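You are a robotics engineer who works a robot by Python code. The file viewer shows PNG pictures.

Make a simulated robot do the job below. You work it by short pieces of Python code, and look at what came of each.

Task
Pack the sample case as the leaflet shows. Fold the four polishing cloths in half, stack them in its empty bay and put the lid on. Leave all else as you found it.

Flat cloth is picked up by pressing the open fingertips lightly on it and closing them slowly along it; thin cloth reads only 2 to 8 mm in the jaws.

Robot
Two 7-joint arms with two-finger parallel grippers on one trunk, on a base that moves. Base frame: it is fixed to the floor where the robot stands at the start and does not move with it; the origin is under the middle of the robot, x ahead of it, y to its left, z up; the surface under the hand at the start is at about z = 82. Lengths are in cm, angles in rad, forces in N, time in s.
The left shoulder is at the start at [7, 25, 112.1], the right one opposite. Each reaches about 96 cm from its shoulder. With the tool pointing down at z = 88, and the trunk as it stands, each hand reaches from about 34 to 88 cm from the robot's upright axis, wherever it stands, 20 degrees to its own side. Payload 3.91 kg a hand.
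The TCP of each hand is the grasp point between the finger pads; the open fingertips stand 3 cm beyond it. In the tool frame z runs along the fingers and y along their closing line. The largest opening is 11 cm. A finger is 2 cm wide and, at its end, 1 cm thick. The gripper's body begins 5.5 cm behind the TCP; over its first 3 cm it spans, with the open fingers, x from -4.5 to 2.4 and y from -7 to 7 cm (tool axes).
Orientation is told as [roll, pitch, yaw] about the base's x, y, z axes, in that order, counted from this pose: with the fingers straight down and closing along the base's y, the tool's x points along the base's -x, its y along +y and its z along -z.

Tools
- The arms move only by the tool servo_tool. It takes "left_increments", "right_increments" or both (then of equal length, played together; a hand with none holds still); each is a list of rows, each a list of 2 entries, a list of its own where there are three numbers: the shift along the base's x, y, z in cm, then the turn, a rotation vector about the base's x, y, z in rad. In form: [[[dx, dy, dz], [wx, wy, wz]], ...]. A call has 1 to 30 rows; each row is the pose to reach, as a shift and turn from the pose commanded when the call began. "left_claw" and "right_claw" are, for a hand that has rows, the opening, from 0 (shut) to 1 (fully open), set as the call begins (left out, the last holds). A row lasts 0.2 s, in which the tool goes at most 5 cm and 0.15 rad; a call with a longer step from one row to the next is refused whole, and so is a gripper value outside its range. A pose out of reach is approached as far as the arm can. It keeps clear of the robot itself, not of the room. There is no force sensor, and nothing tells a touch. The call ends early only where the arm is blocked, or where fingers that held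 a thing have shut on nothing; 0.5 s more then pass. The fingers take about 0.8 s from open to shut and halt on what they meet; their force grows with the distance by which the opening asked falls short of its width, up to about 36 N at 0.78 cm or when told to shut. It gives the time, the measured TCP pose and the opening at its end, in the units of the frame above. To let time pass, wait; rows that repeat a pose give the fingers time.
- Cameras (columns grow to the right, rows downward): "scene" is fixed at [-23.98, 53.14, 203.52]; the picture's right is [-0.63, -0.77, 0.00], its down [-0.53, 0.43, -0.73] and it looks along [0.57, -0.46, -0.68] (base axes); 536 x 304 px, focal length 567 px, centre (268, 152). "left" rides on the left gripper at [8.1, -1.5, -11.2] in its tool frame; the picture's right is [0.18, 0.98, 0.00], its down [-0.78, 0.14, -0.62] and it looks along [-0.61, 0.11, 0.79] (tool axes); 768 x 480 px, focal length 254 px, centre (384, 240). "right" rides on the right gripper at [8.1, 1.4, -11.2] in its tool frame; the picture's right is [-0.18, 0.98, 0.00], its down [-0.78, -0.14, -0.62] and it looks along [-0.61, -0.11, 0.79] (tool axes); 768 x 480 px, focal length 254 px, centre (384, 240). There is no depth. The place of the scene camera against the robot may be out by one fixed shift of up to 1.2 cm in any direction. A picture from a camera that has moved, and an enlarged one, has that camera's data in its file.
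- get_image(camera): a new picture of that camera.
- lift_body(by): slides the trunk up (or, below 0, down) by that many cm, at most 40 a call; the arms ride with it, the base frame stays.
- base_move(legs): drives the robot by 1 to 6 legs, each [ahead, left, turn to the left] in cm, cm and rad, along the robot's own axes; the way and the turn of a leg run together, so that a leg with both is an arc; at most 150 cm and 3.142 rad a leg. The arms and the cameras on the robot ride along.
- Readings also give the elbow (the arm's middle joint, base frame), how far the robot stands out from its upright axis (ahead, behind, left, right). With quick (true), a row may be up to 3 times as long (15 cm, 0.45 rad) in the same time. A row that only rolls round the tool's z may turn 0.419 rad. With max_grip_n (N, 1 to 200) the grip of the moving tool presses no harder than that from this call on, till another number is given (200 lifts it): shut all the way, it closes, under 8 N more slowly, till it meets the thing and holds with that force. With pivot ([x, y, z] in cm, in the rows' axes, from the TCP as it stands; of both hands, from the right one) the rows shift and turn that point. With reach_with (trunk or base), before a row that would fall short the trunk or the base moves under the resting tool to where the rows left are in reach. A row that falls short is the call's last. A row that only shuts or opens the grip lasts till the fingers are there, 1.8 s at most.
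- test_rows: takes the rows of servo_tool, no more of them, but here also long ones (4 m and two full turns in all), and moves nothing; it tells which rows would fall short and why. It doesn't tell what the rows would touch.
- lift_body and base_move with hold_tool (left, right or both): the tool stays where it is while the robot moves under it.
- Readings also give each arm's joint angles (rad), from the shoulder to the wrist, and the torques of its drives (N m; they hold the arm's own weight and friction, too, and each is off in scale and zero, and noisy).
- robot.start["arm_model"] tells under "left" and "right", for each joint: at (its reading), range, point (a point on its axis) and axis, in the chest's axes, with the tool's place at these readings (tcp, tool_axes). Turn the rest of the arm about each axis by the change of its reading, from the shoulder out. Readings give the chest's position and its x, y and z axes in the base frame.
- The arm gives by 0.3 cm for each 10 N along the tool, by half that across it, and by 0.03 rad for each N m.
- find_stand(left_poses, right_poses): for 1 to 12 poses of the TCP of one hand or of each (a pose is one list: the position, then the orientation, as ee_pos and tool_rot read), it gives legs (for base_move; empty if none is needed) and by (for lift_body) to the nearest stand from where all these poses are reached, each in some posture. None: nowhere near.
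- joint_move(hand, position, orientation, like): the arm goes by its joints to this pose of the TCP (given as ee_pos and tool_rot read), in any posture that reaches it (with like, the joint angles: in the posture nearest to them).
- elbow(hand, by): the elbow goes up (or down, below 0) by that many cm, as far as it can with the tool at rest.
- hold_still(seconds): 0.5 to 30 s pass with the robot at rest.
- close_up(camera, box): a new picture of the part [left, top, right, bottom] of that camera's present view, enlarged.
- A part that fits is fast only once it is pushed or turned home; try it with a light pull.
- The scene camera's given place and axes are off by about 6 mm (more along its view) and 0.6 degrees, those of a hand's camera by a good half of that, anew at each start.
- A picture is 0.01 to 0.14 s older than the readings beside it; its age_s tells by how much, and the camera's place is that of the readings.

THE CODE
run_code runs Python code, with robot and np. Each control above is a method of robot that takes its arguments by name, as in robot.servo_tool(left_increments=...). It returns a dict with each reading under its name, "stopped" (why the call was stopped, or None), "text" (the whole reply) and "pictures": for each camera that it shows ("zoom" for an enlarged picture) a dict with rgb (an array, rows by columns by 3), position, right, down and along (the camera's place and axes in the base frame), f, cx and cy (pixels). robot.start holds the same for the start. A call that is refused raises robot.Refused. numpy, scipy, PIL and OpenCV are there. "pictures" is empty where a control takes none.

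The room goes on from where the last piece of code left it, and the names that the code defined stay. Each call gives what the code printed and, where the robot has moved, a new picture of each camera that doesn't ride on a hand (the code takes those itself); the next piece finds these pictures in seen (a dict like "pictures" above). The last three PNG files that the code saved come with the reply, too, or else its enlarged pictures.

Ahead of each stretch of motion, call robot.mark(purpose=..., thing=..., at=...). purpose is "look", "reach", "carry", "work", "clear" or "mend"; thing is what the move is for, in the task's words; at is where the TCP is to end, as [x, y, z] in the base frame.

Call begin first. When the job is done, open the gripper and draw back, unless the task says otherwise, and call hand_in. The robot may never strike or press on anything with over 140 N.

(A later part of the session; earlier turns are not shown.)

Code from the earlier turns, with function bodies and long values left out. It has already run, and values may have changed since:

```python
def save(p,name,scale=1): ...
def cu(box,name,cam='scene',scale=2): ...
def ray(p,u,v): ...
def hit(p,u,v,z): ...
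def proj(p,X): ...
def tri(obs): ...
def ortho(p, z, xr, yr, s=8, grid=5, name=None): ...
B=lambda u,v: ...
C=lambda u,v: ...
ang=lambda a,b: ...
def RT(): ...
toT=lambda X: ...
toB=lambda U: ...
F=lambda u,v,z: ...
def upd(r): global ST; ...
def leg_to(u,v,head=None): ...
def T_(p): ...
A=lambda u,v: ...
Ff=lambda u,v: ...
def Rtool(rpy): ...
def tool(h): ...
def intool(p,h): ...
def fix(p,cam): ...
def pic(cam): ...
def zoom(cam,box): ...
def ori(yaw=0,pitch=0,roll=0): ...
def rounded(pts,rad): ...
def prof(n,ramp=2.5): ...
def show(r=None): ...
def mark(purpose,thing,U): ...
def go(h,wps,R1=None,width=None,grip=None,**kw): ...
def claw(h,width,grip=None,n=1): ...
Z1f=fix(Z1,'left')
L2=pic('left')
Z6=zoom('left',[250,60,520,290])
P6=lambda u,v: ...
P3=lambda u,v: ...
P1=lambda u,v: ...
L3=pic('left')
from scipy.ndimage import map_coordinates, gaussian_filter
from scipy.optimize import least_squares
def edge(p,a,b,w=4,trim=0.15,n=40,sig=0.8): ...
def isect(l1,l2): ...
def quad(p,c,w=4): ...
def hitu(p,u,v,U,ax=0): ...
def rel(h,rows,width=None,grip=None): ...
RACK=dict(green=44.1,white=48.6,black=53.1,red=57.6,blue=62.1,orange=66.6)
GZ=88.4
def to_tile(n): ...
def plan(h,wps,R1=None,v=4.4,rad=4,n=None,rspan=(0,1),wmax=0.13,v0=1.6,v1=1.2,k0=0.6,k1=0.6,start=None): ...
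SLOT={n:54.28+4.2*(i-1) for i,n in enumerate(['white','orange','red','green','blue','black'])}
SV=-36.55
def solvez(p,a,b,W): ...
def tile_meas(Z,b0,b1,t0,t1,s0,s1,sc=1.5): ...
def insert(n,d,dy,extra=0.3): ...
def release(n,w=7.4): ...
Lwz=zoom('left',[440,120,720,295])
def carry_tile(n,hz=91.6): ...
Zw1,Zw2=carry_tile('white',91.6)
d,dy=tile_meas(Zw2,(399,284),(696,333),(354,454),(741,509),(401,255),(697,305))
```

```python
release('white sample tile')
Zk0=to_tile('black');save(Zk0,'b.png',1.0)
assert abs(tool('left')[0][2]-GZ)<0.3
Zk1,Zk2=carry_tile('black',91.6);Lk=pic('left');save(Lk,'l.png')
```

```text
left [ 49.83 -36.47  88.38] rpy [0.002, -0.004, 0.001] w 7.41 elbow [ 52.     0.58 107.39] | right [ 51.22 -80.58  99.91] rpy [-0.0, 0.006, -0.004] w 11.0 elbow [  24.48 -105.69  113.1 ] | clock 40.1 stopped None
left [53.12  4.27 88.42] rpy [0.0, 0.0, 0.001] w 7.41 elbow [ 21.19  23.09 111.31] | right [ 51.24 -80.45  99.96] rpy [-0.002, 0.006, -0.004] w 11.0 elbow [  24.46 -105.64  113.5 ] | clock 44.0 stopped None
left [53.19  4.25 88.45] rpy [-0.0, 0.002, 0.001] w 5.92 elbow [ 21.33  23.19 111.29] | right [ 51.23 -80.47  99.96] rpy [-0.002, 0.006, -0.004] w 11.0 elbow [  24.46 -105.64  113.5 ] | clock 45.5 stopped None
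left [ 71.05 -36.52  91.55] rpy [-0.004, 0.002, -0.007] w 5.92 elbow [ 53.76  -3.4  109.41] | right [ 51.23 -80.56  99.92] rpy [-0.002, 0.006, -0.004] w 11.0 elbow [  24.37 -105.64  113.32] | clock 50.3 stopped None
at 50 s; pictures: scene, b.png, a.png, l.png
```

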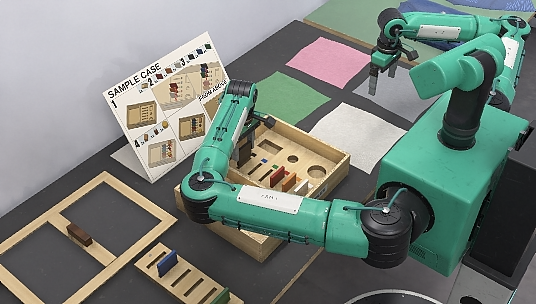

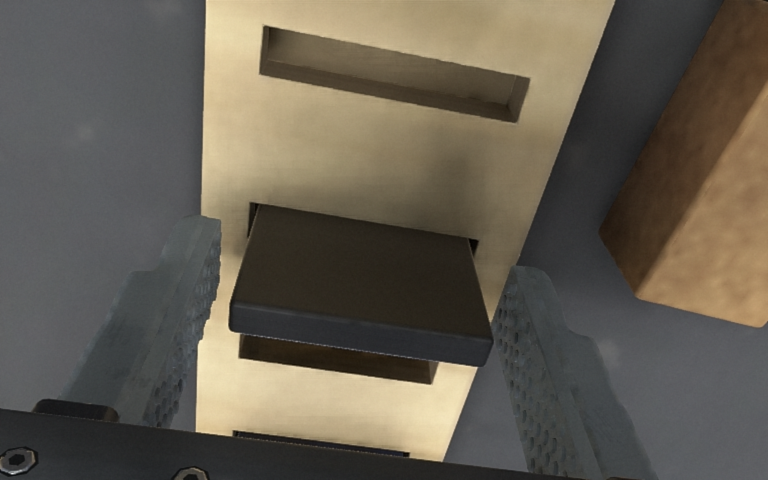

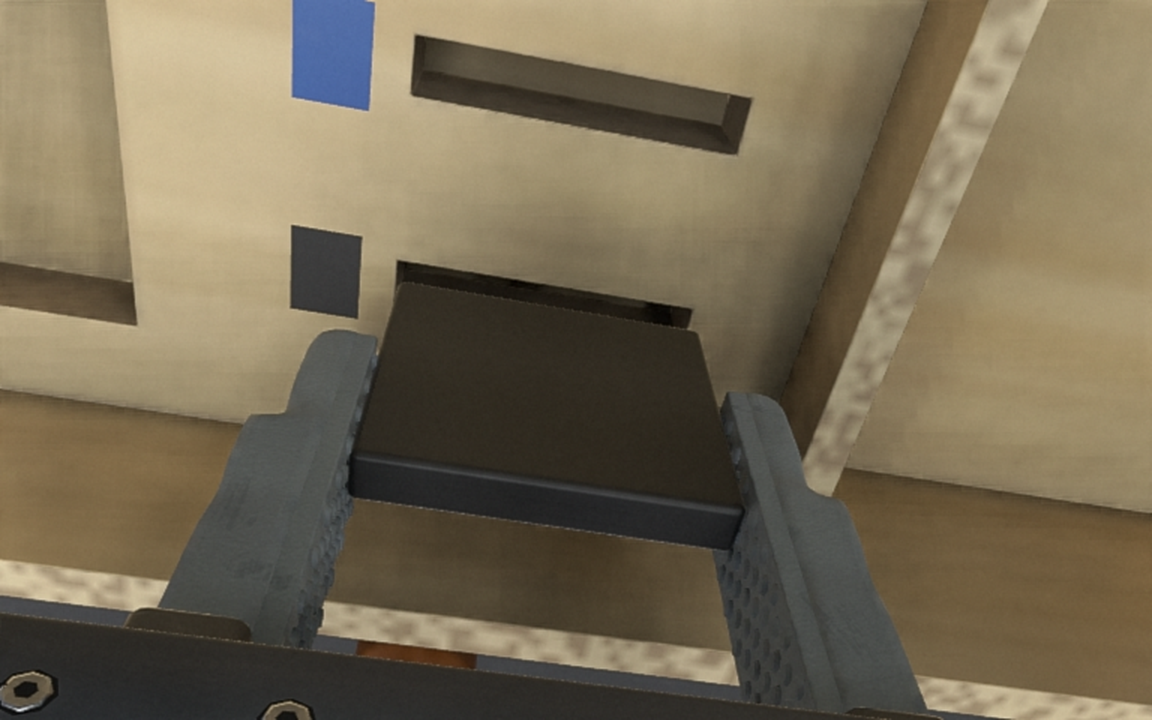

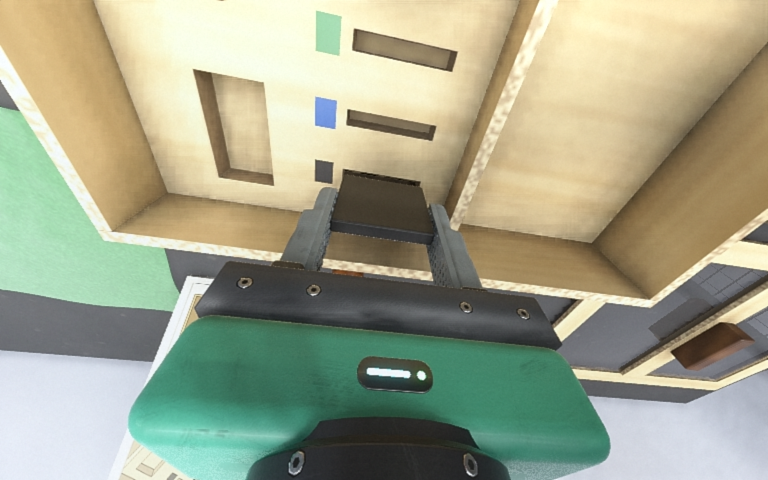

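```python
Zpk=zoom('left',[80,50,400,250]);Zbay=zoom('left',[420,150,768,400])
d,dy=tile_meas(Zk2,(399,282),(698,332),(354,453),(742,508),(398,261),(692,309))
assert np.abs(d[:2]).max()<0.5
_=insert('black',d,dy,0.45)
```

```text
tile bottom near edge [ 70.64 -36.51  85.18] ang -0.33 top near edge [ 70.68 -36.46  91.19] slot near edge [ 70.64 -36.6   84.2 ] len 6.16 ang 0.13
correction [ 0.13 -0.08 -0.98] yaw 0.0081
left [ 71.21 -36.56  88.45] rpy [-0.0, 0.002, 0.001] w 5.92 elbow [ 53.7   -3.59 108.  ] | right [ 51.17 -80.58  99.96] rpy [-0.002, 0.004, -0.004] w 11.0 elbow [  24.37 -105.64  113.42] | clock 52.0 stopped None
[22.18, 1.9, 8.34, 1.05, 0.03, 0.08, -0.17]
at 52 s; pictures: scene, a.png, b.png
```

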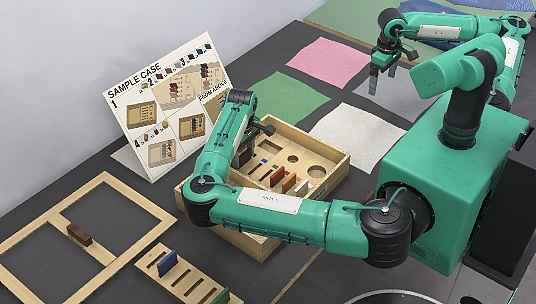

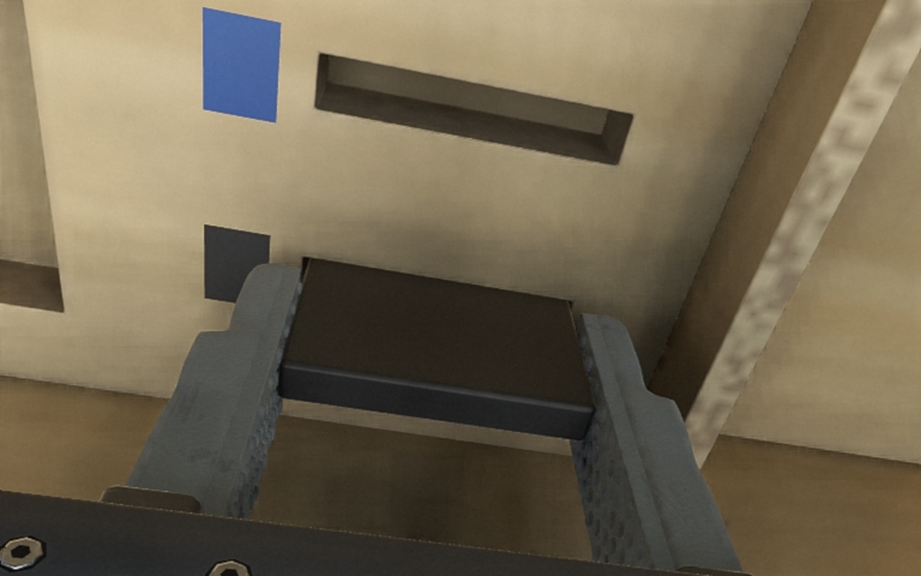

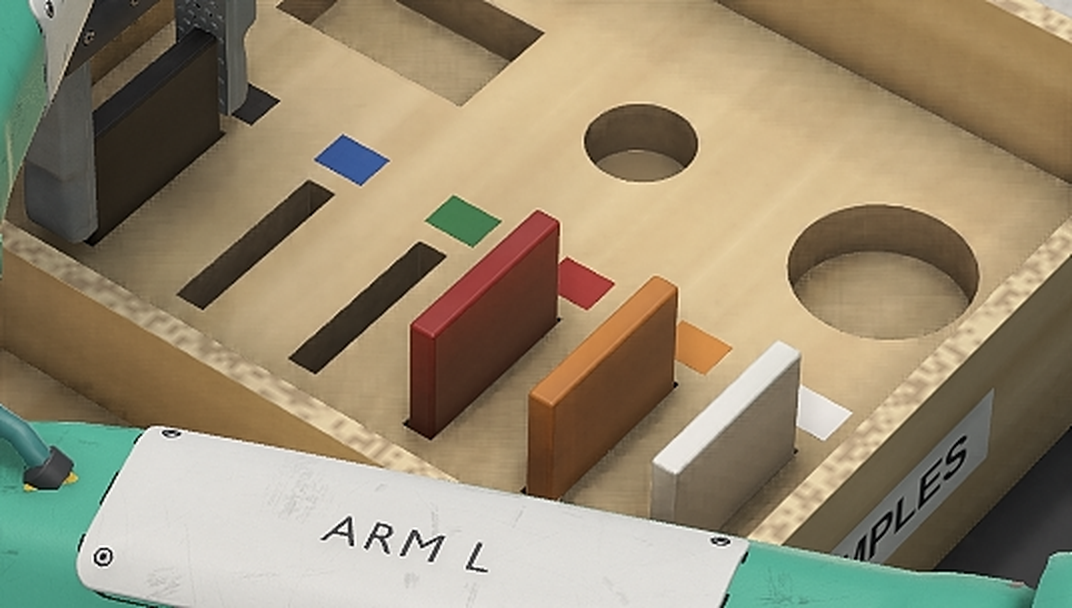

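```python
release('black sample tile')
Zb0=to_tile('blue');Lb=pic('left');Lbz=zoom('left',[480,60,768,300])
assert abs(tool('left')[0][2]-GZ)<0.3
Zb1,Zb2=carry_tile('blue',91.6);Lb2=pic('left');Zh2=zoom('left',[120,0,360,150]);save(Lb2,'l.png')
```

```text
left [ 71.15 -36.59  88.12] rpy [0.0, 0.003, 0.001] w 7.41 elbow [ 53.72  -3.6  107.91] | right [ 51.22 -80.58  99.93] rpy [-0.002, 0.006, -0.004] w 11.0 elbow [  24.37 -105.64  113.42] | clock 52.7 stopped None
left [62.14  4.28 88.39] rpy [-0.002, -0.002, 0.001] w 7.41 elbow [ 29.    21.24 110.01] | right [ 51.22 -80.46  99.95] rpy [-0.002, 0.006, -0.004] w 11.0 elbow [  24.37 -105.64  113.42] | clock 56.6 stopped None
left [62.17  4.23 88.39] rpy [0.004, -0.006, 0.002] w 5.92 elbow [ 29.    21.24 110.01] | right [ 51.22 -80.46  99.95] rpy [-0.002, 0.006, -0.004] w 11.0 elbow [  24.47 -105.65  113.39] | clock 57.6 stopped None
left [ 66.82 -36.5   91.61] rpy [-0.001, 0.0, 0.001] w 5.92 elbow [ 53.21  -1.73 109.7 ] | right [ 51.2  -80.6   99.91] rpy [-0.002, 0.006, -0.004] w 11.0 elbow [  24.38 -105.62  113.28] | clock 62.2 stopped None
at 62 s; pictures: scene, a.png, l.png
```

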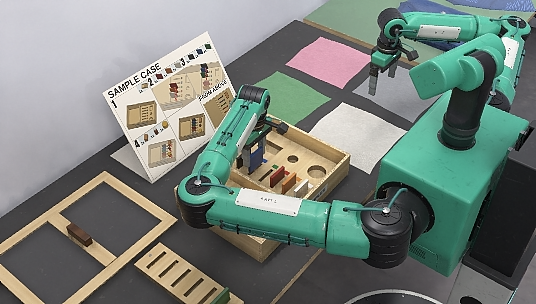

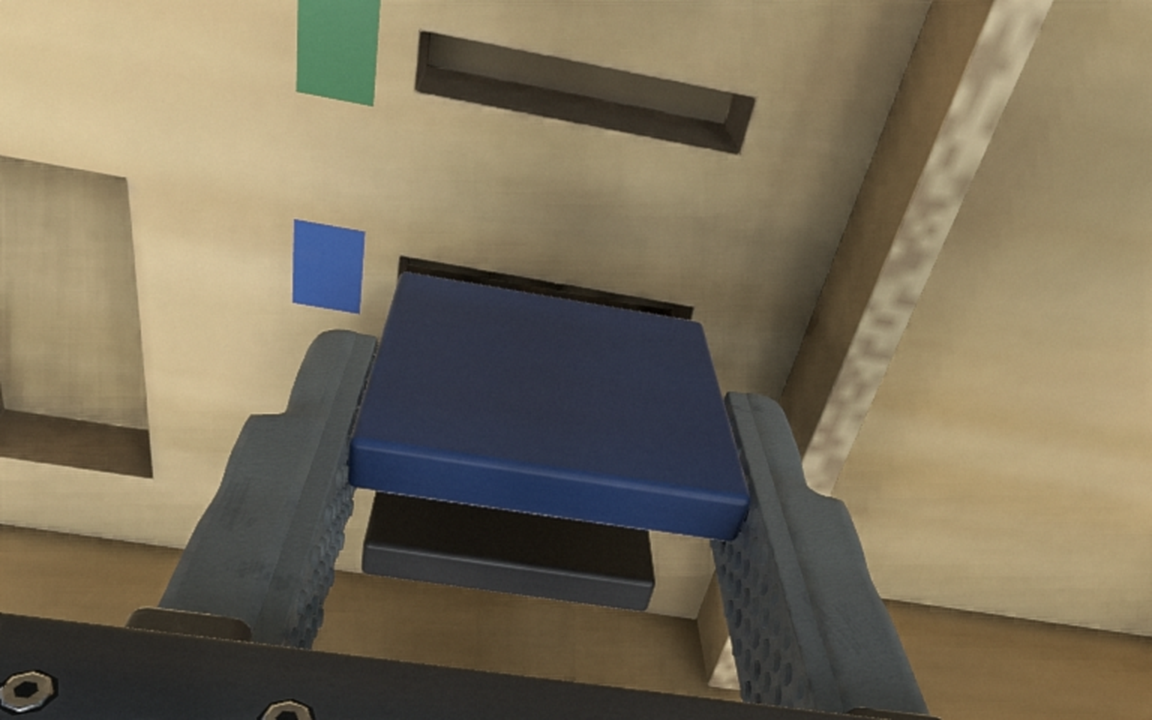

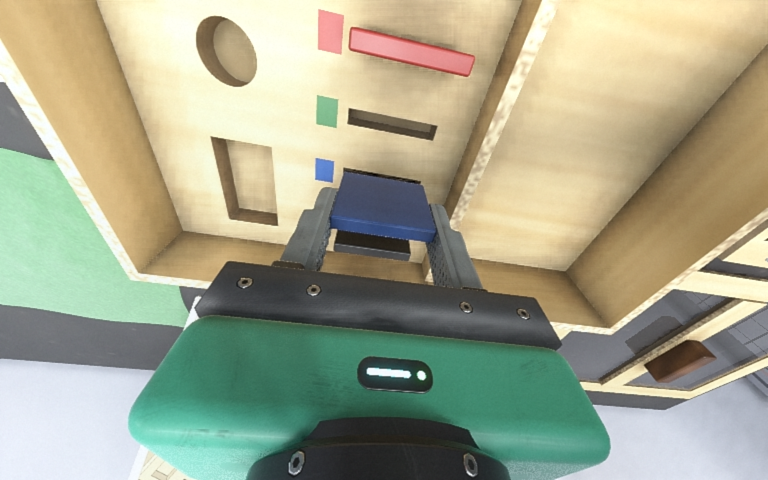

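```python
d,dy=tile_meas(Zb2,(401,271),(702,322),(354,441),(748,497),(400,256),(693,307))
assert np.abs(d[:2]).max()<0.5
_=insert('blue',d,dy,0.4)
```

```text
tile bottom near edge [ 66.23 -36.52  85.3 ] ang 0.22 top near edge [ 66.19 -36.47  91.38] slot near edge [ 66.41 -36.58  84.2 ] len 6.16 ang 0.1
correction [ 0.31 -0.06 -1.1 ] yaw -0.0021
left [ 67.19 -36.51  88.4 ] rpy [-0.002, 0.0, -0.007] w 5.92 elbow [ 53.1   -1.92 107.91] | right [ 51.16 -80.59  99.94] rpy [-0.002, 0.004, -0.004] w 11.0 elbow [  24.38 -105.62  113.28] | clock 63.9 stopped None
[20.25, 2.3, 8.16, 1.61, 0.11, -0.28, -0.05]
at 64 s; pictures: scene, a.png, b.png
```

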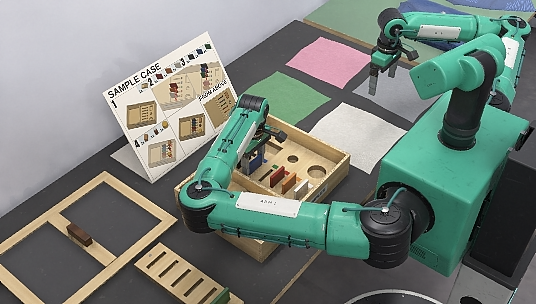

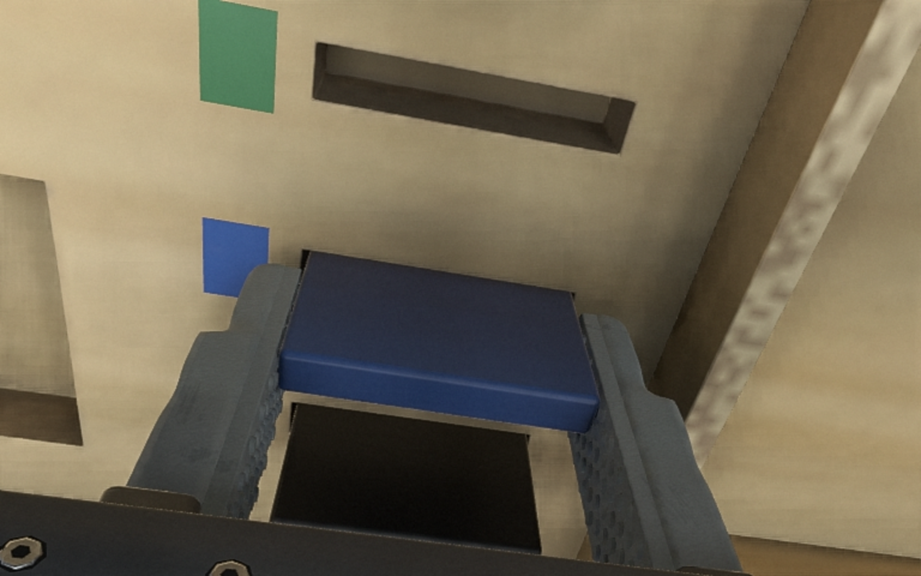

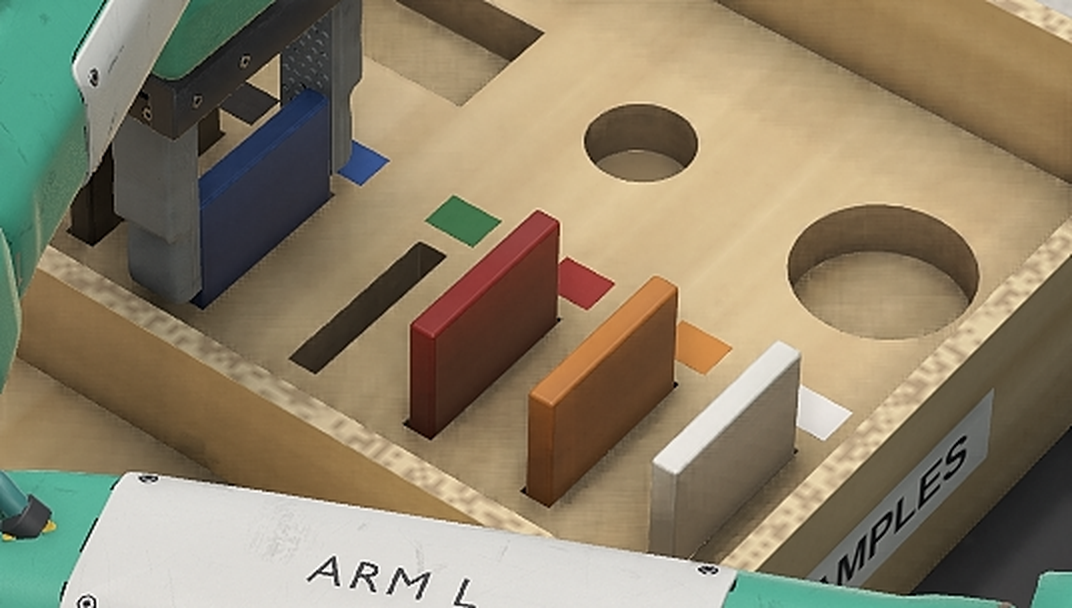

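```python
release('blue sample tile')
RACK['green']=44.05
Zg0=to_tile('green');Lg=pic('left');Lgz=zoom('left',[460,170,740,345]);save(Lgz,'b.png',1.5)
assert abs(tool('left')[0][2]-GZ)<0.3
SLOT['green']+=0.08
Zg1,Zg2=carry_tile('green',91.6);Lg2=pic('left');Zh3=zoom('left',[140,0,380,150]);save(Lg2,'l.png')
```

```text
left [ 67.24 -36.56  88.08] rpy [-0.006, 0.007, -0.007] w 7.41 elbow [ 53.09  -1.92 107.7 ] | right [ 51.24 -80.58  99.9 ] rpy [-0.002, 0.006, -0.004] w 11.0 elbow [  24.38 -105.62  113.28] | clock 64.5 stopped None
left [44.02  4.29 88.42] rpy [-0.004, -0.005, 0.003] w 7.41 elbow [ 12.21  23.3  112.8 ] | right [ 51.25 -80.45  99.95] rpy [-0.002, 0.006, -0.004] w 11.0 elbow [  24.49 -105.57  113.2 ] | clock 68.9 stopped None
left [44.01  4.32 88.43] rpy [-0.005, -0.003, 0.003] w 5.92 elbow [ 12.33  23.27 112.82] | right [ 51.24 -80.44  99.95] rpy [-0.002, 0.006, -0.004] w 11.0 elbow [  24.49 -105.57  113.2 ] | clock 69.9 stopped None
left [ 62.71 -36.46  91.58] rpy [0.009, -0.002, -0.007] w 5.92 elbow [ 52.74  -0.7  109.7 ] | right [ 51.23 -80.56  99.92] rpy [-0.002, 0.006, -0.004] w 11.0 elbow [  24.39 -105.66  113.51] | clock 74.8 stopped None
at 75 s; pictures: scene, b.png, a.png, l.png
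```

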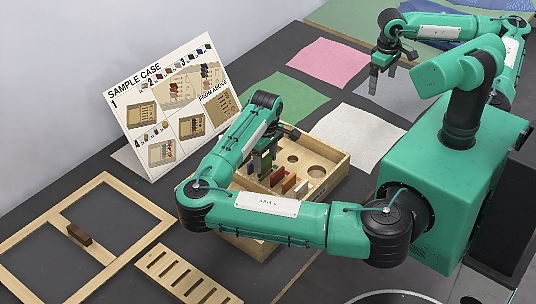

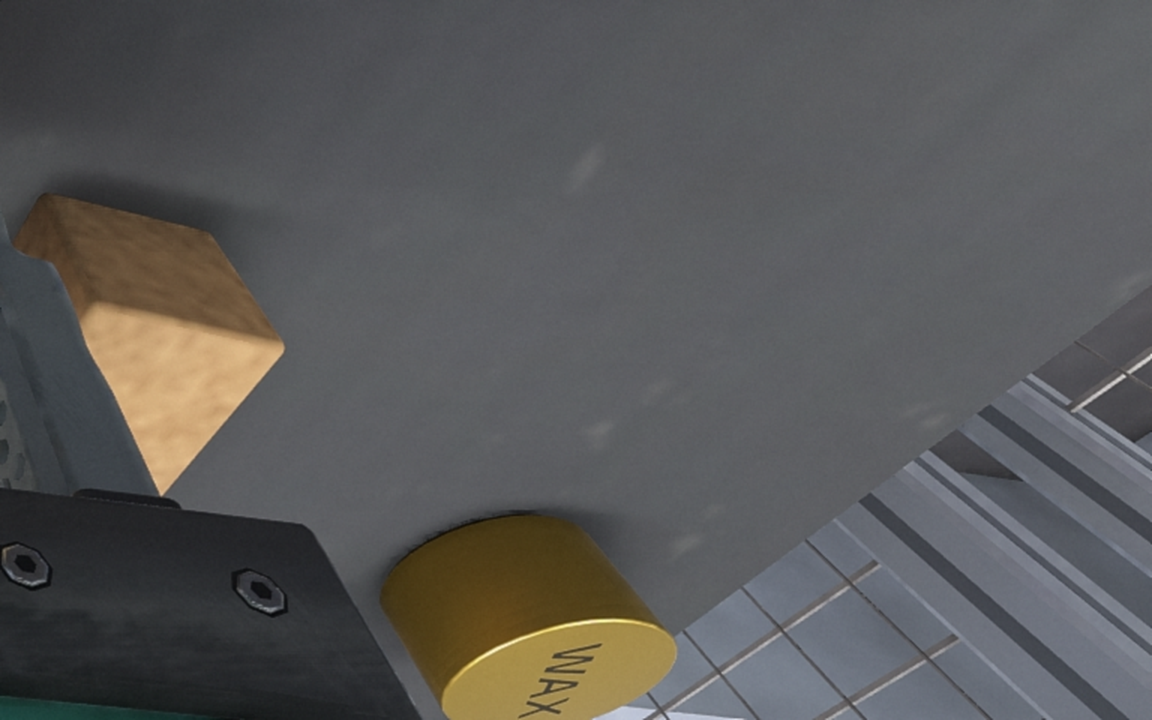

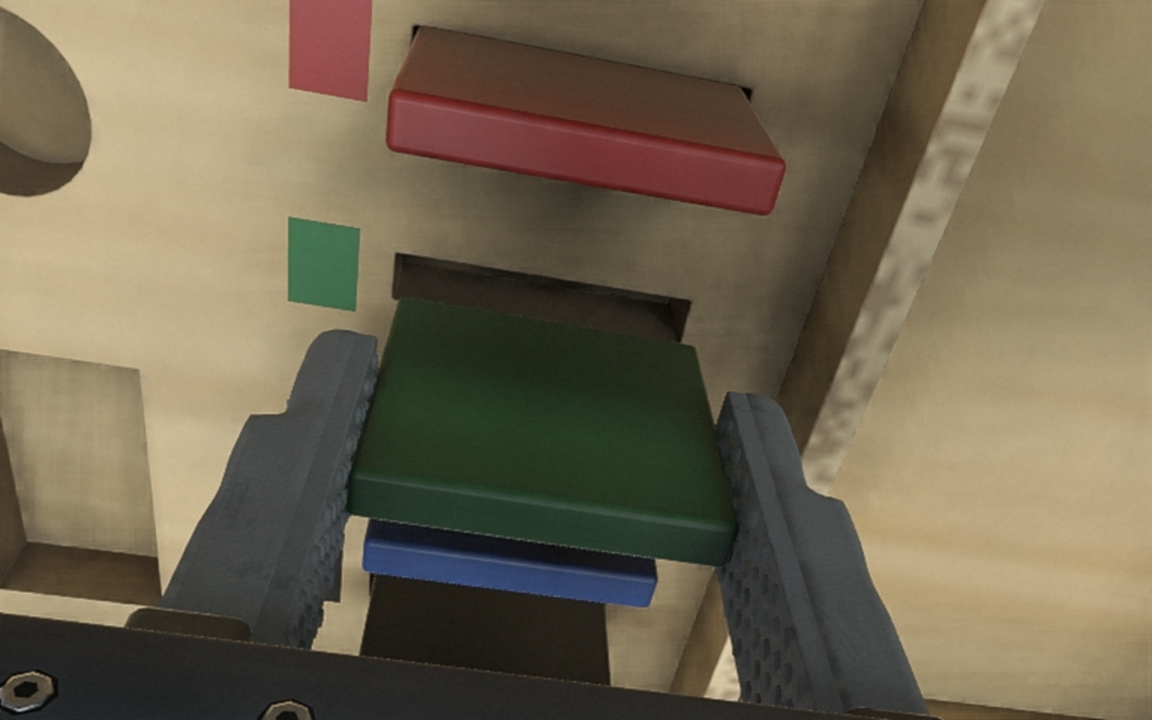

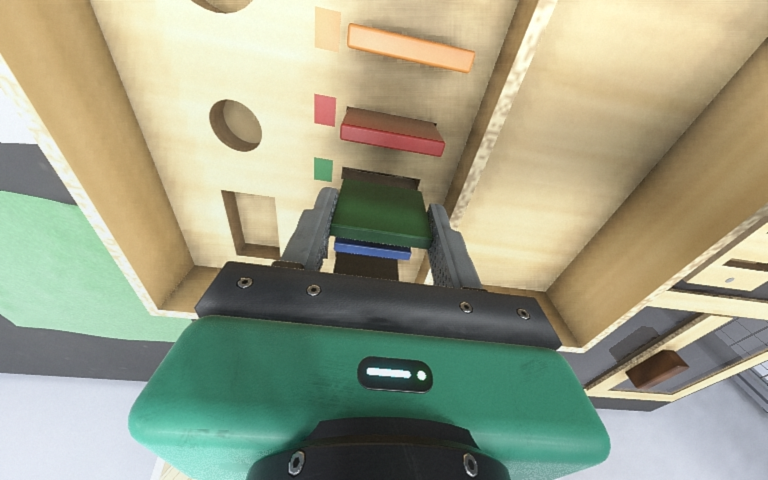

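```python
d,dy=tile_meas(Zg2,(398,297),(695,346),(351,472),(738,527),(395,252),(692,301))
assert np.abs(d[:2]).max()<0.8
_=insert('green',d,dy,0.4)
save(Lwz,'c.png',1.5)
```

```text
tile bottom near edge [ 62.63 -36.38  85.35] ang -0.73 top near edge [ 62.66 -36.41  91.31] slot near edge [ 62.2  -36.54  84.2 ] len 6.2 ang 0.0
correction [-0.3  -0.15 -1.15] yaw 0.0129
left [ 62.45 -36.59  88.45] rpy [0.007, -0.005, 0.008] w 5.92 elbow [ 52.61  -0.77 107.92] | right [ 51.17 -80.55  99.96] rpy [-0.002, 0.004, -0.004] w 11.0 elbow [  24.39 -105.66  113.51] | clock 76.5 stopped None
[18.38, 0.94, 7.84, 0.62, 0.14, 0.41, -0.13]
at 77 s; pictures: scene, a.png, b.png, c.png
```

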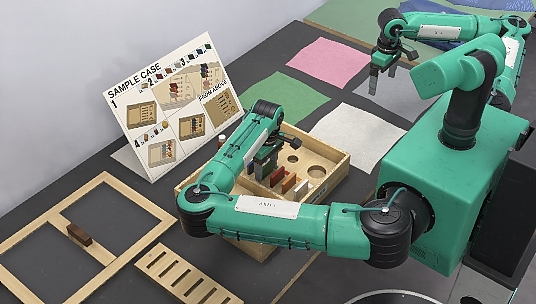

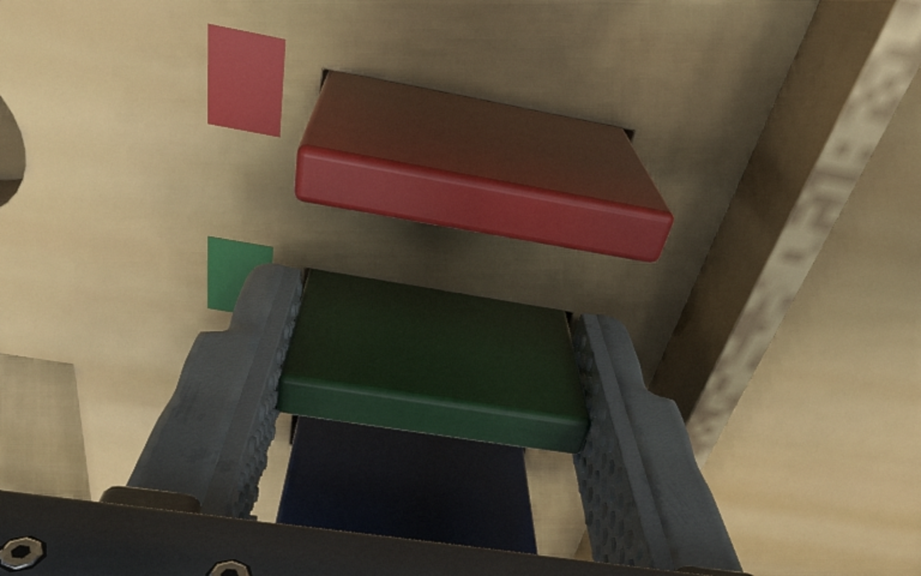

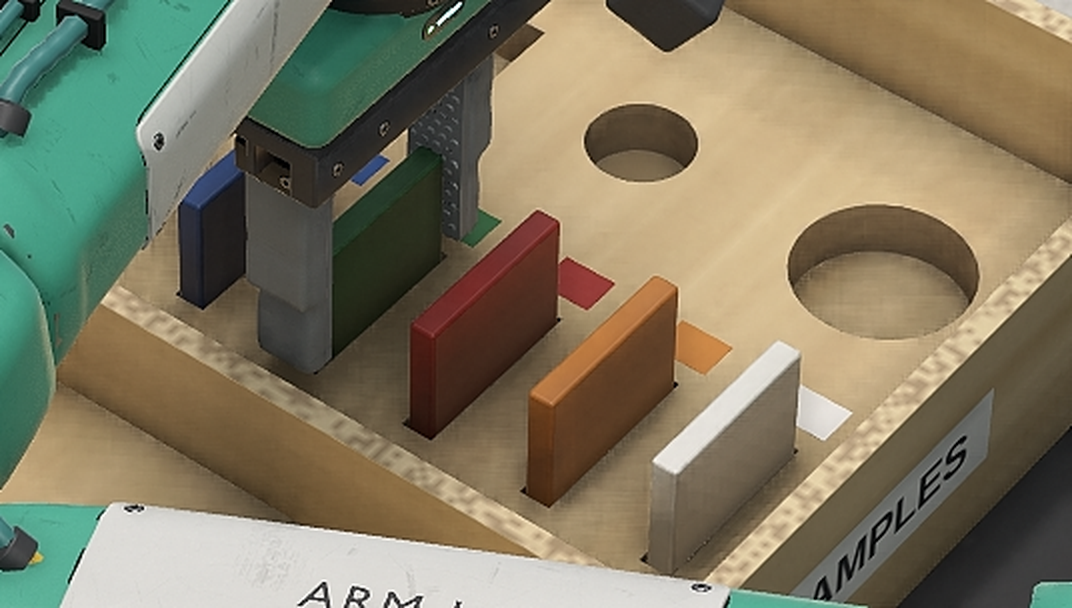

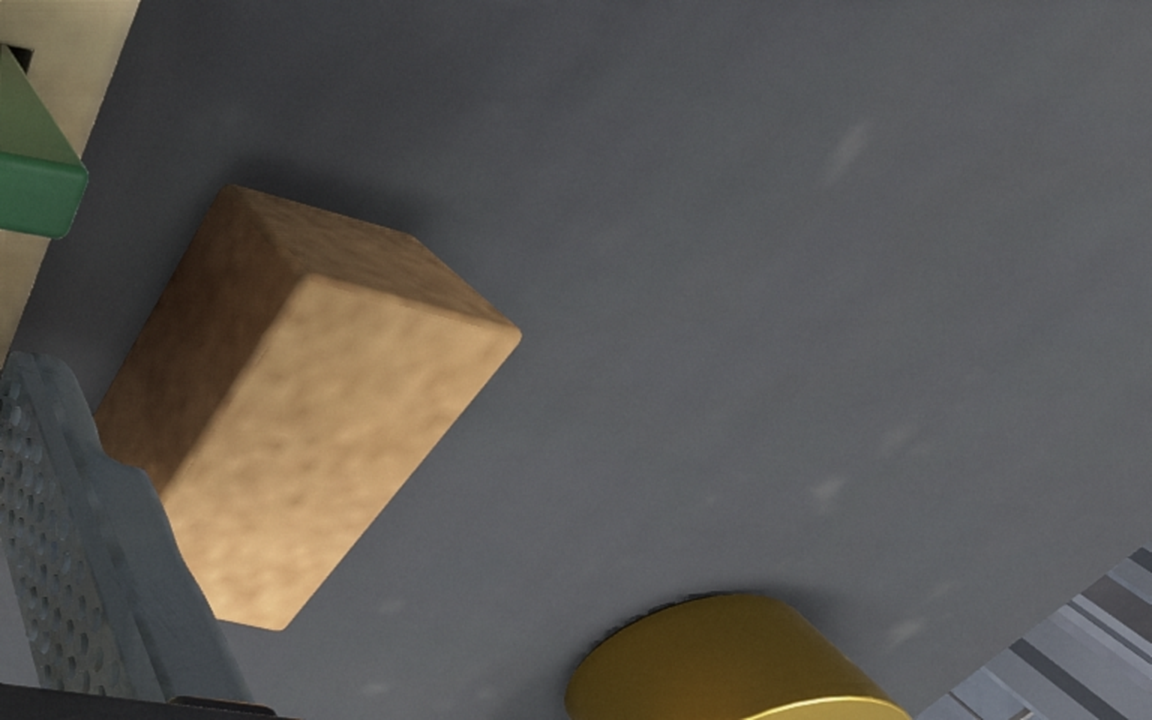

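```python
W=lambda u,v:(Lwz,u/1.5,v/1.5);G=lambda u,v:(Lgz,u/1.5,v/1.5)
print('top near-left',tri([W(523,333),G(286,347),(L2,621,9)]))
print('top near-right',tri([W(305,274),G(97,302)]))
print('bottom near-right',tri([W(230,183),G(45,192)]))
print('top far-left',tri([W(282,632),(Z6,1080/1.5,224/1.5)]))
for z in(85.2,85.5,85.8):
    P=np.array([hit(*W(523,333),z),hit(*W(305,274),z),hit(Z6,935/1.5,180/1.5,z),hit(*W(282,632),z),hit(Z6,1080/1.5,224/1.5,z)]);print(z,P[:,:2].round(2).tolist())
print(hit(*W(230,183),81.6),hit(*W(414,235),81.6),hit(Z6,887/1.5,146/1.5,81.6))
save(Zpk,'a.png',1.5);save(Zh3,'b.png',1.5);save(Zbay,'c.png',1.5)
```

```text
top near-left (array([46.02, 15.96, 85.33]), [0.02, 0.02, 0.04])
top near-right (array([45.72, 12.16, 85.26]), [0.01, 0.01])
bottom near-right (array([45.63, 12.13, 81.84]), [0.03, 0.03])
top far-left (array([52.92, 15.46, 85.32]), [0.0, 0.0])
85.2 [[46.06, 16.11], [45.74, 12.19], [52.64, 11.71], [53.02, 15.57], [52.94, 15.53]]
85.5 [[45.94, 15.84], [45.63, 12.0], [52.59, 11.58], [52.76, 15.3], [52.89, 15.34]]
85.8 [[45.82, 15.57], [45.51, 11.81], [52.55, 11.44], [52.49, 15.04], [52.84, 15.14]]
[45.7  12.28 81.6 ] [46.02 16.1  81.6 ] [52.59 11.71 81.6 ]
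at 77 s; pictures: a.png, b.png, c.png
```

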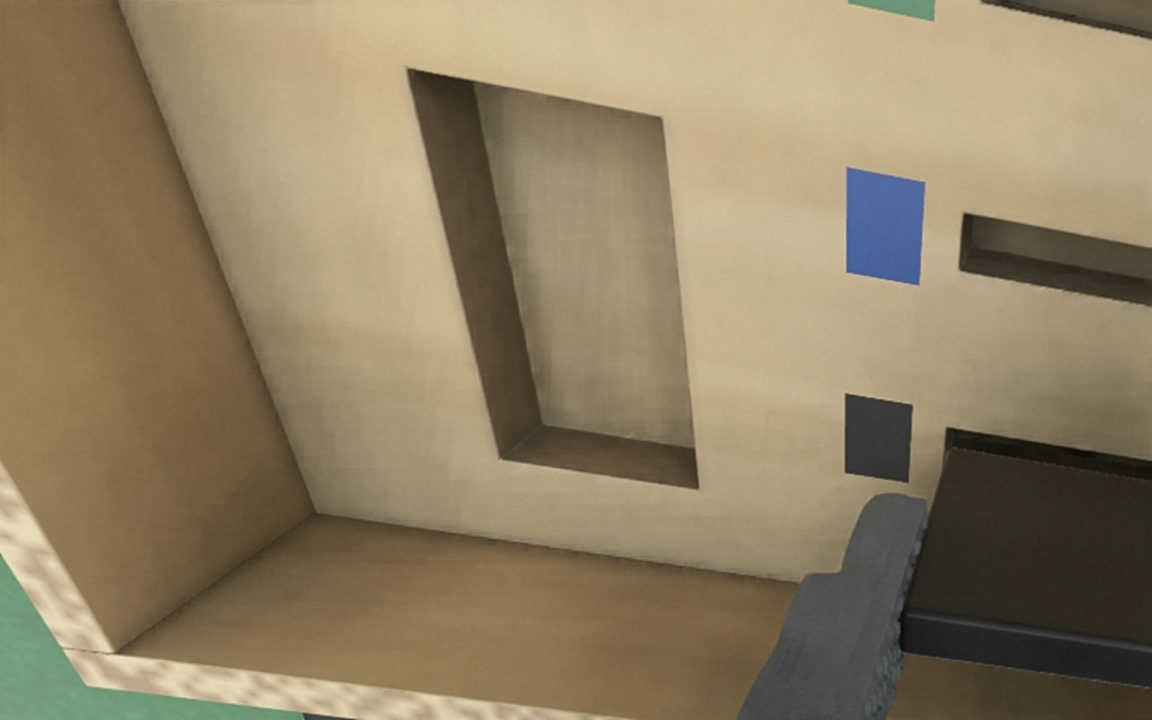

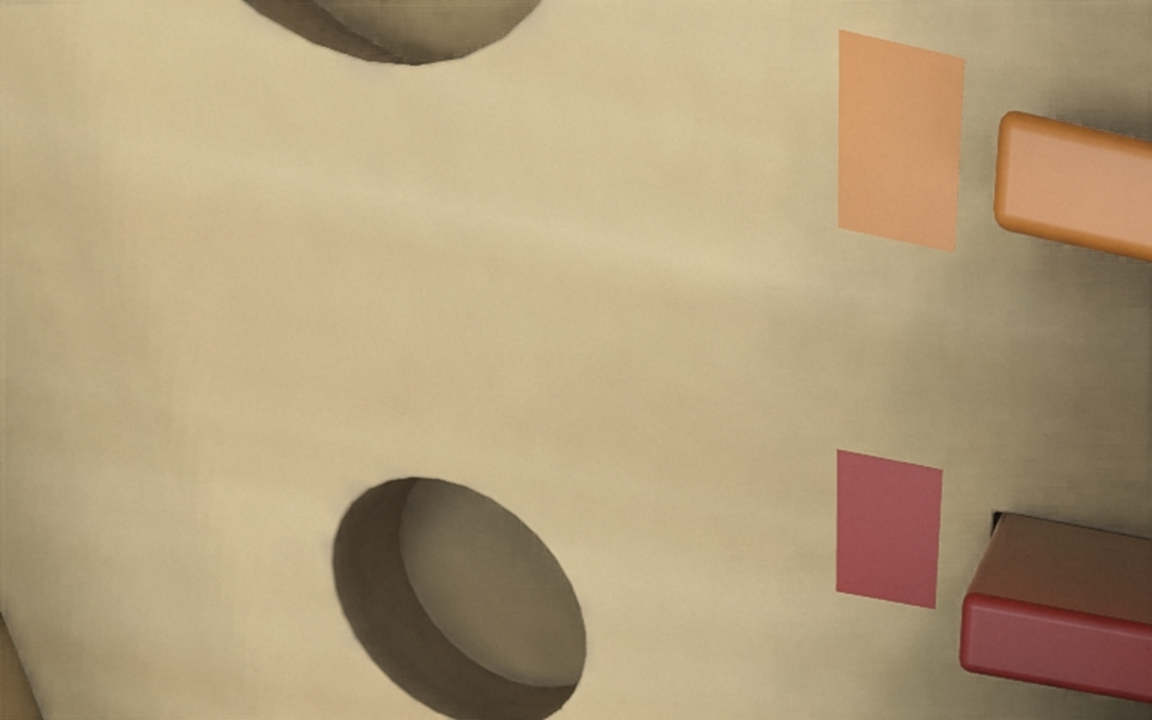

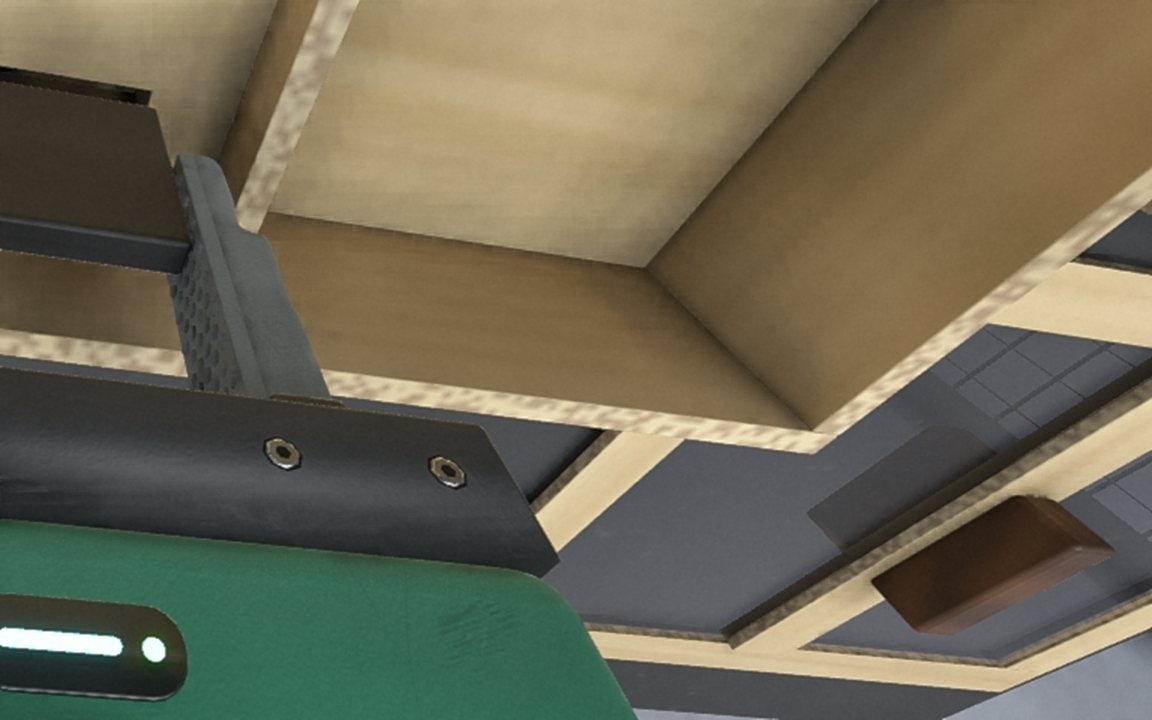

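```python
qp=quad(Zpk,np.array([(407,67),(662,117),(699,489),(499,459)])/1.5);PK=np.array([hit(Zpk,*x,84.2) for x in qp]);print(PK,PK.mean(0),np.linalg.norm(PK[1]-PK[0]),np.linalg.norm(PK[2]-PK[1]))
K=lambda u,v,z:hit(Zpk,u/1.5,v/1.5,z)
print('deck corner',K(315,512,84.2))
for z in(89.6,89.9,90.2):print(z,'rim inner FR',K(116,652,z),'outer',K(87,686,z),'FL inner',hit(Zbay,813/1.5,430/1.5,z),'outer',hit(Zbay,817/1.5,452/1.5,z))
print('bay floor corner',hit(Zbay,645/1.5,267/1.5,82.1))
def circ(p,c0,r0,z,w=0.35,arc=(0,360),it=2):
    im=gaussian_filter(np.asarray(p['rgb']).astype(float),(1,1,0));c=np.array(c0,float);r=r0
    for _ in range(it):
        th=np.radians(np.linspace(arc[0],arc[1],90));o=np.arange(-w,w,0.01);D=np.stack([np.cos(th),np.sin(th)],1)
        XY=c+D[:,None,:]*(r+o)[None,:,None];uv=proj(p,np.concatenate([XY,np.full(XY.shape[:2]+(1,),z)],-1))
        ok=(uv[...,0].min(1)>1)&(uv[...,0].max(1)<im.shape[1]-1)&(uv[...,1].min(1)>1)&(uv[...,1].max(1)<im.shape[0]-1)
        V=np.stack([map_coordinates(im[...,k],[uv[...,1]-.5,uv[...,0]-.5],order=1) for k in range(3)],-1)
        k=np.linalg.norm(np.gradient(V,axis=1),axis=2).argmax(1);Q=XY[np.arange(90),k][ok]
        s=least_squares(lambda x:np.linalg.norm(Q-x[:2],axis=1)-x[2],np.r_[c,r],loss='cauchy',f_scale=0.03);c,r=s.x[:2],s.x[2];w=0.2
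    return c,round(r,3),round(float(np.median(np.abs(s.fun))),3)
c0=hit(Zh3,460/1.5,600/1.5,84.2)[:2];print('small hole',circ(Zh3,c0,1.7,84.2))
c0=hit(Z1f,313/1.5,158/1.5,84.2)[:2];print('big hole',circ(Z1f,c0,2.8,84.2),circ(L3,c0,2.8,84.2))
release('green sample tile')
t,_=tool('left');g=[49.33,13.85,86.95]
mark('reach','cork block',g)
go('left',[[t[0],t[1],96],[g[0],g[1],95],g],ori(-0.073),width=5.8,rad=[3.5,5])
Zc0=zoom('left',[280,100,500,290]);save(Zc0,'a.png',1.2)
```

```text
[[ 65.83 -49.3   84.2 ]
 [ 65.82 -45.02  84.2 ]
 [ 73.07 -45.02  84.2 ]
 [ 73.08 -49.29  84.2 ]] [ 69.45 -47.16  84.2 ] 4.279497144621259 7.255121558655607
deck corner [ 75.15 -53.73  84.2 ]
89.6 rim inner FR [ 75.19 -53.7   89.6 ] outer [ 76.15 -54.61  89.6 ] FL inner [ 75.05 -13.73  89.6 ] outer [ 75.89 -12.82  89.6 ]
89.9 rim inner FR [ 74.91 -53.34  89.9 ] outer [ 75.84 -54.23  89.9 ] FL inner [ 74.77 -14.27  89.9 ] outer [ 75.59 -13.38  89.9 ]
90.2 rim inner FR [ 74.62 -52.99  90.2 ] outer [ 75.54 -53.86  90.2 ] FL inner [ 74.49 -14.81  90.2 ] outer [ 75.3  -13.94  90.2 ]
bay floor corner [ 75.11 -13.58  82.1 ]
small hole (array([ 60.61, -47.09]), np.float64(1.718), 0.002)
big hole (array([ 51.72, -46.95]), np.float64(2.801), 0.01) (array([ 51.77, -47.05]), np.float64(2.826), 0.009)
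left [ 62.4  -36.6   88.03] rpy [0.007, -0.004, 0.007] w 7.41 elbow [ 52.61  -0.79 107.7 ] | right [ 51.21 -80.58  99.94] rpy [-0.002, 0.006, -0.004] w 11.0 elbow [  24.39 -105.66  113.51] | clock 77.3 stopped None
left [49.44 13.79 86.93] rpy [-0.002, 0.0, -0.067] w 5.82 elbow [ 13.99  23.41 112.61] | right [ 51.23 -80.45  99.95] rpy [-0.002, 0.006, -0.004] w 11.0 elbow [  24.48 -105.56  113.4 ] | clock 81.8 stopped None
at 82 s; pictures: scene, a.png
```

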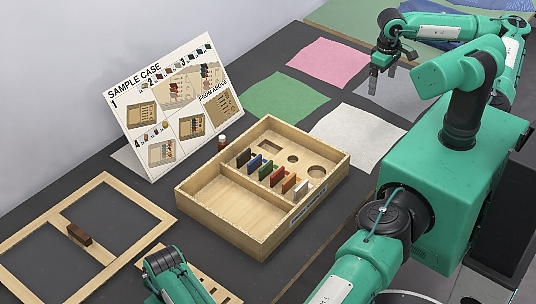

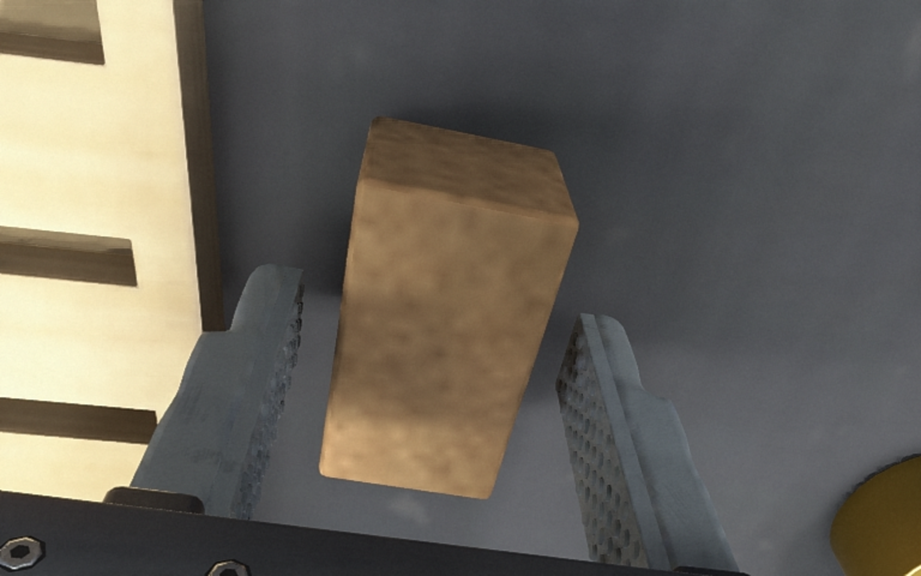

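```python
SC4=zoom('scene',[195,110,275,170]);SC5=zoom('scene',[165,105,365,270])
claw('left',0,grip=20)
Zc1=zoom('left',[280,100,500,290])
t,_=tool('left');s=[69.45+0.08,-47.16]
mark('carry','cork block',s+[87.4])
go('left',[[t[0],t[1],97.5],s+[97.5],s+[90.3]],ori(0),rad=[6,4.5],rspan=(0.1,0.8))
Zc2=zoom('left',[280,100,500,290]);save(Zc2,'a.png',1.5);save(SC4,'b.png',2);Lc2=pic('left');save(Lc2,'l.png')
```

```text
left [49.37 13.79 87.01] rpy [-0.002, 0.002, -0.074] w 3.91 elbow [ 13.99  23.41 112.61] | right [ 51.22 -80.44  99.95] rpy [-0.002, 0.006, -0.004] w 11.0 elbow [  24.48 -105.56  113.4 ] | clock 83.1 stopped None
left [ 69.55 -47.18  90.25] rpy [-0.005, 0.0, -0.002] w 3.91 elbow [ 55.74 -12.36 108.8 ] | right [ 51.22 -80.56  99.91] rpy [-0.002, 0.006, -0.004] w 11.0 elbow [  24.47 -105.67  113.21] | clock 88.2 stopped None
at 88 s; pictures: scene, a.png, b.png, l.png
```

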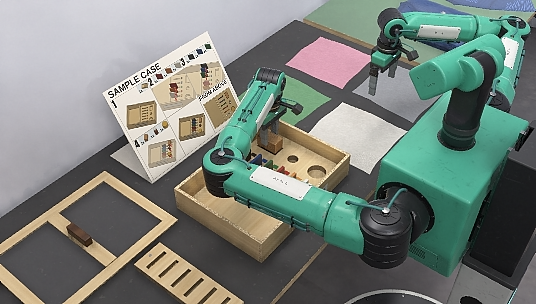

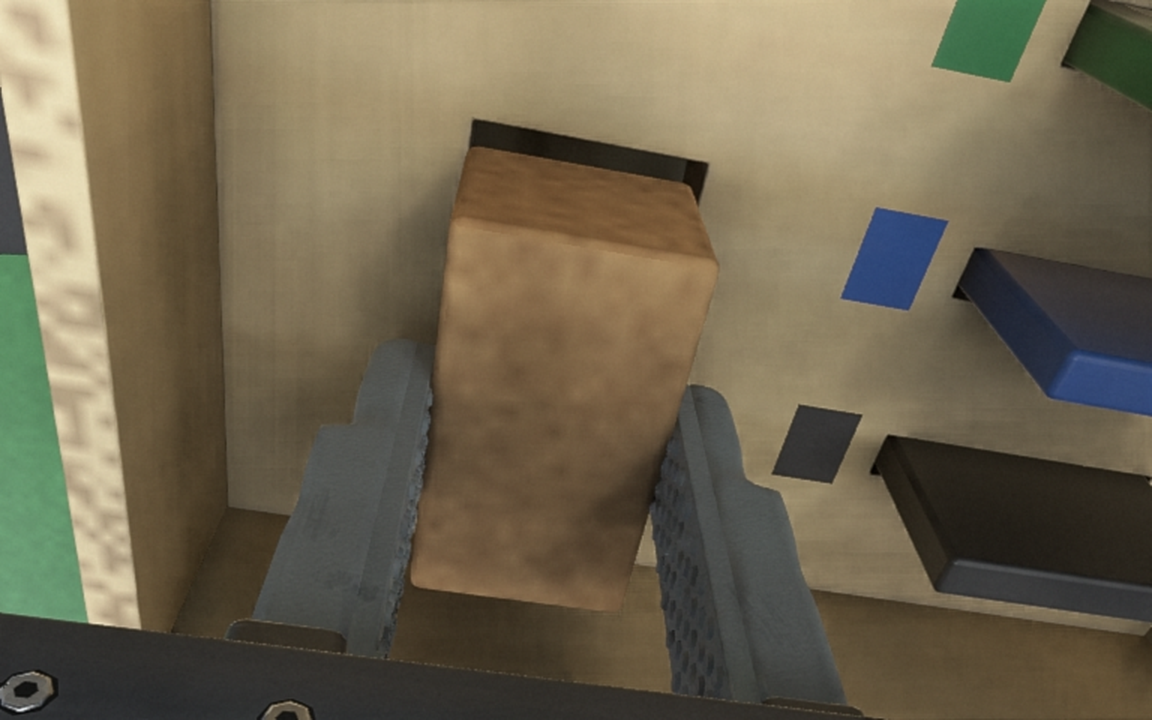

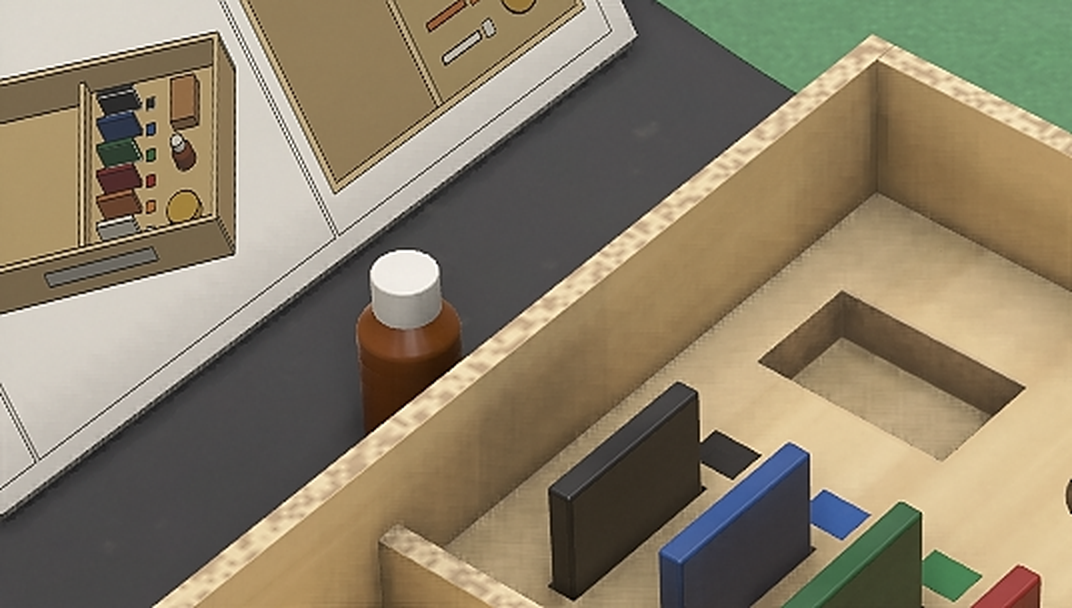

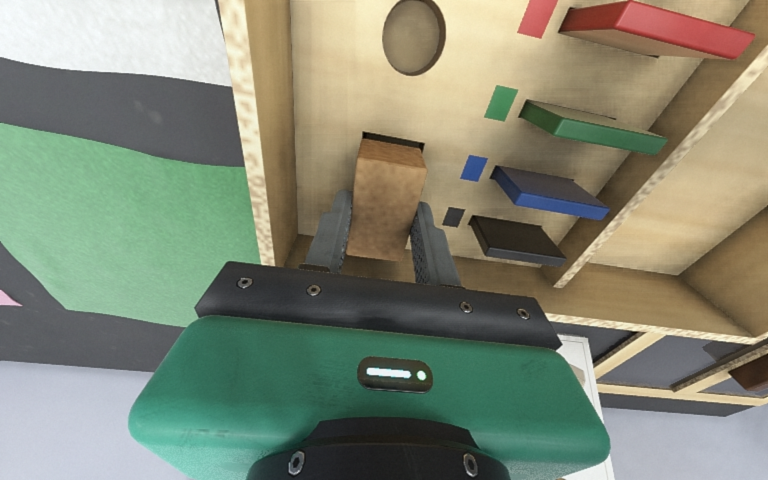

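```python
Z=Zc2;a=lambda *x:np.array(x)/1.5
es=edge(Z,a(472,119),a(709,162),w=2.5);print('pocket',hit(Z,*isect(es,(a(472,119),a(470,145))),84.2),hit(Z,*isect(es,(a(709,162),a(700,200))),84.2))
eb=edge(Z,a(470,145),a(690,184),w=2.5);el=edge(Z,a(468,150),a(453,215),w=2.5);er=edge(Z,a(691,188),a(717,260),w=2.5)
zb=81.65+(90.25-87.0)
print('bottom',hit(Z,*isect(eb,el),zb),hit(Z,*isect(eb,er),zb),solvez(Z,isect(eb,el),isect(eb,er),3.9))
e1=edge(Z,a(451,225),a(432,370),w=2.5);e2=edge(Z,a(718,268),a(688,385),w=2.5);e3=edge(Z,a(412,585),a(620,611),w=2.5)
zt=85.3+3.25
for e in(e1,e2,e3):print(hit(Z,*e[0],zt),hit(Z,*e[1],zt))
```

```text
pocket [ 65.82 -49.2   84.2 ] [ 65.82 -44.96  84.2 ]
bottom [ 66.06 -49.18  84.9 ] [ 66.03 -45.33  84.9 ] (array([ 66.12, -49.19,  84.68]), array([ 66.1 , -45.29,  84.68]))
[ 66.09 -49.14  88.55] [ 68.39 -49.14  88.55]
[ 66.03 -45.27  88.55] [ 67.94 -45.25  88.55]
[ 72.88 -49.09  88.55] [ 72.83 -45.23  88.55]
at 88 s; pictures: none, as the robot has not moved
```

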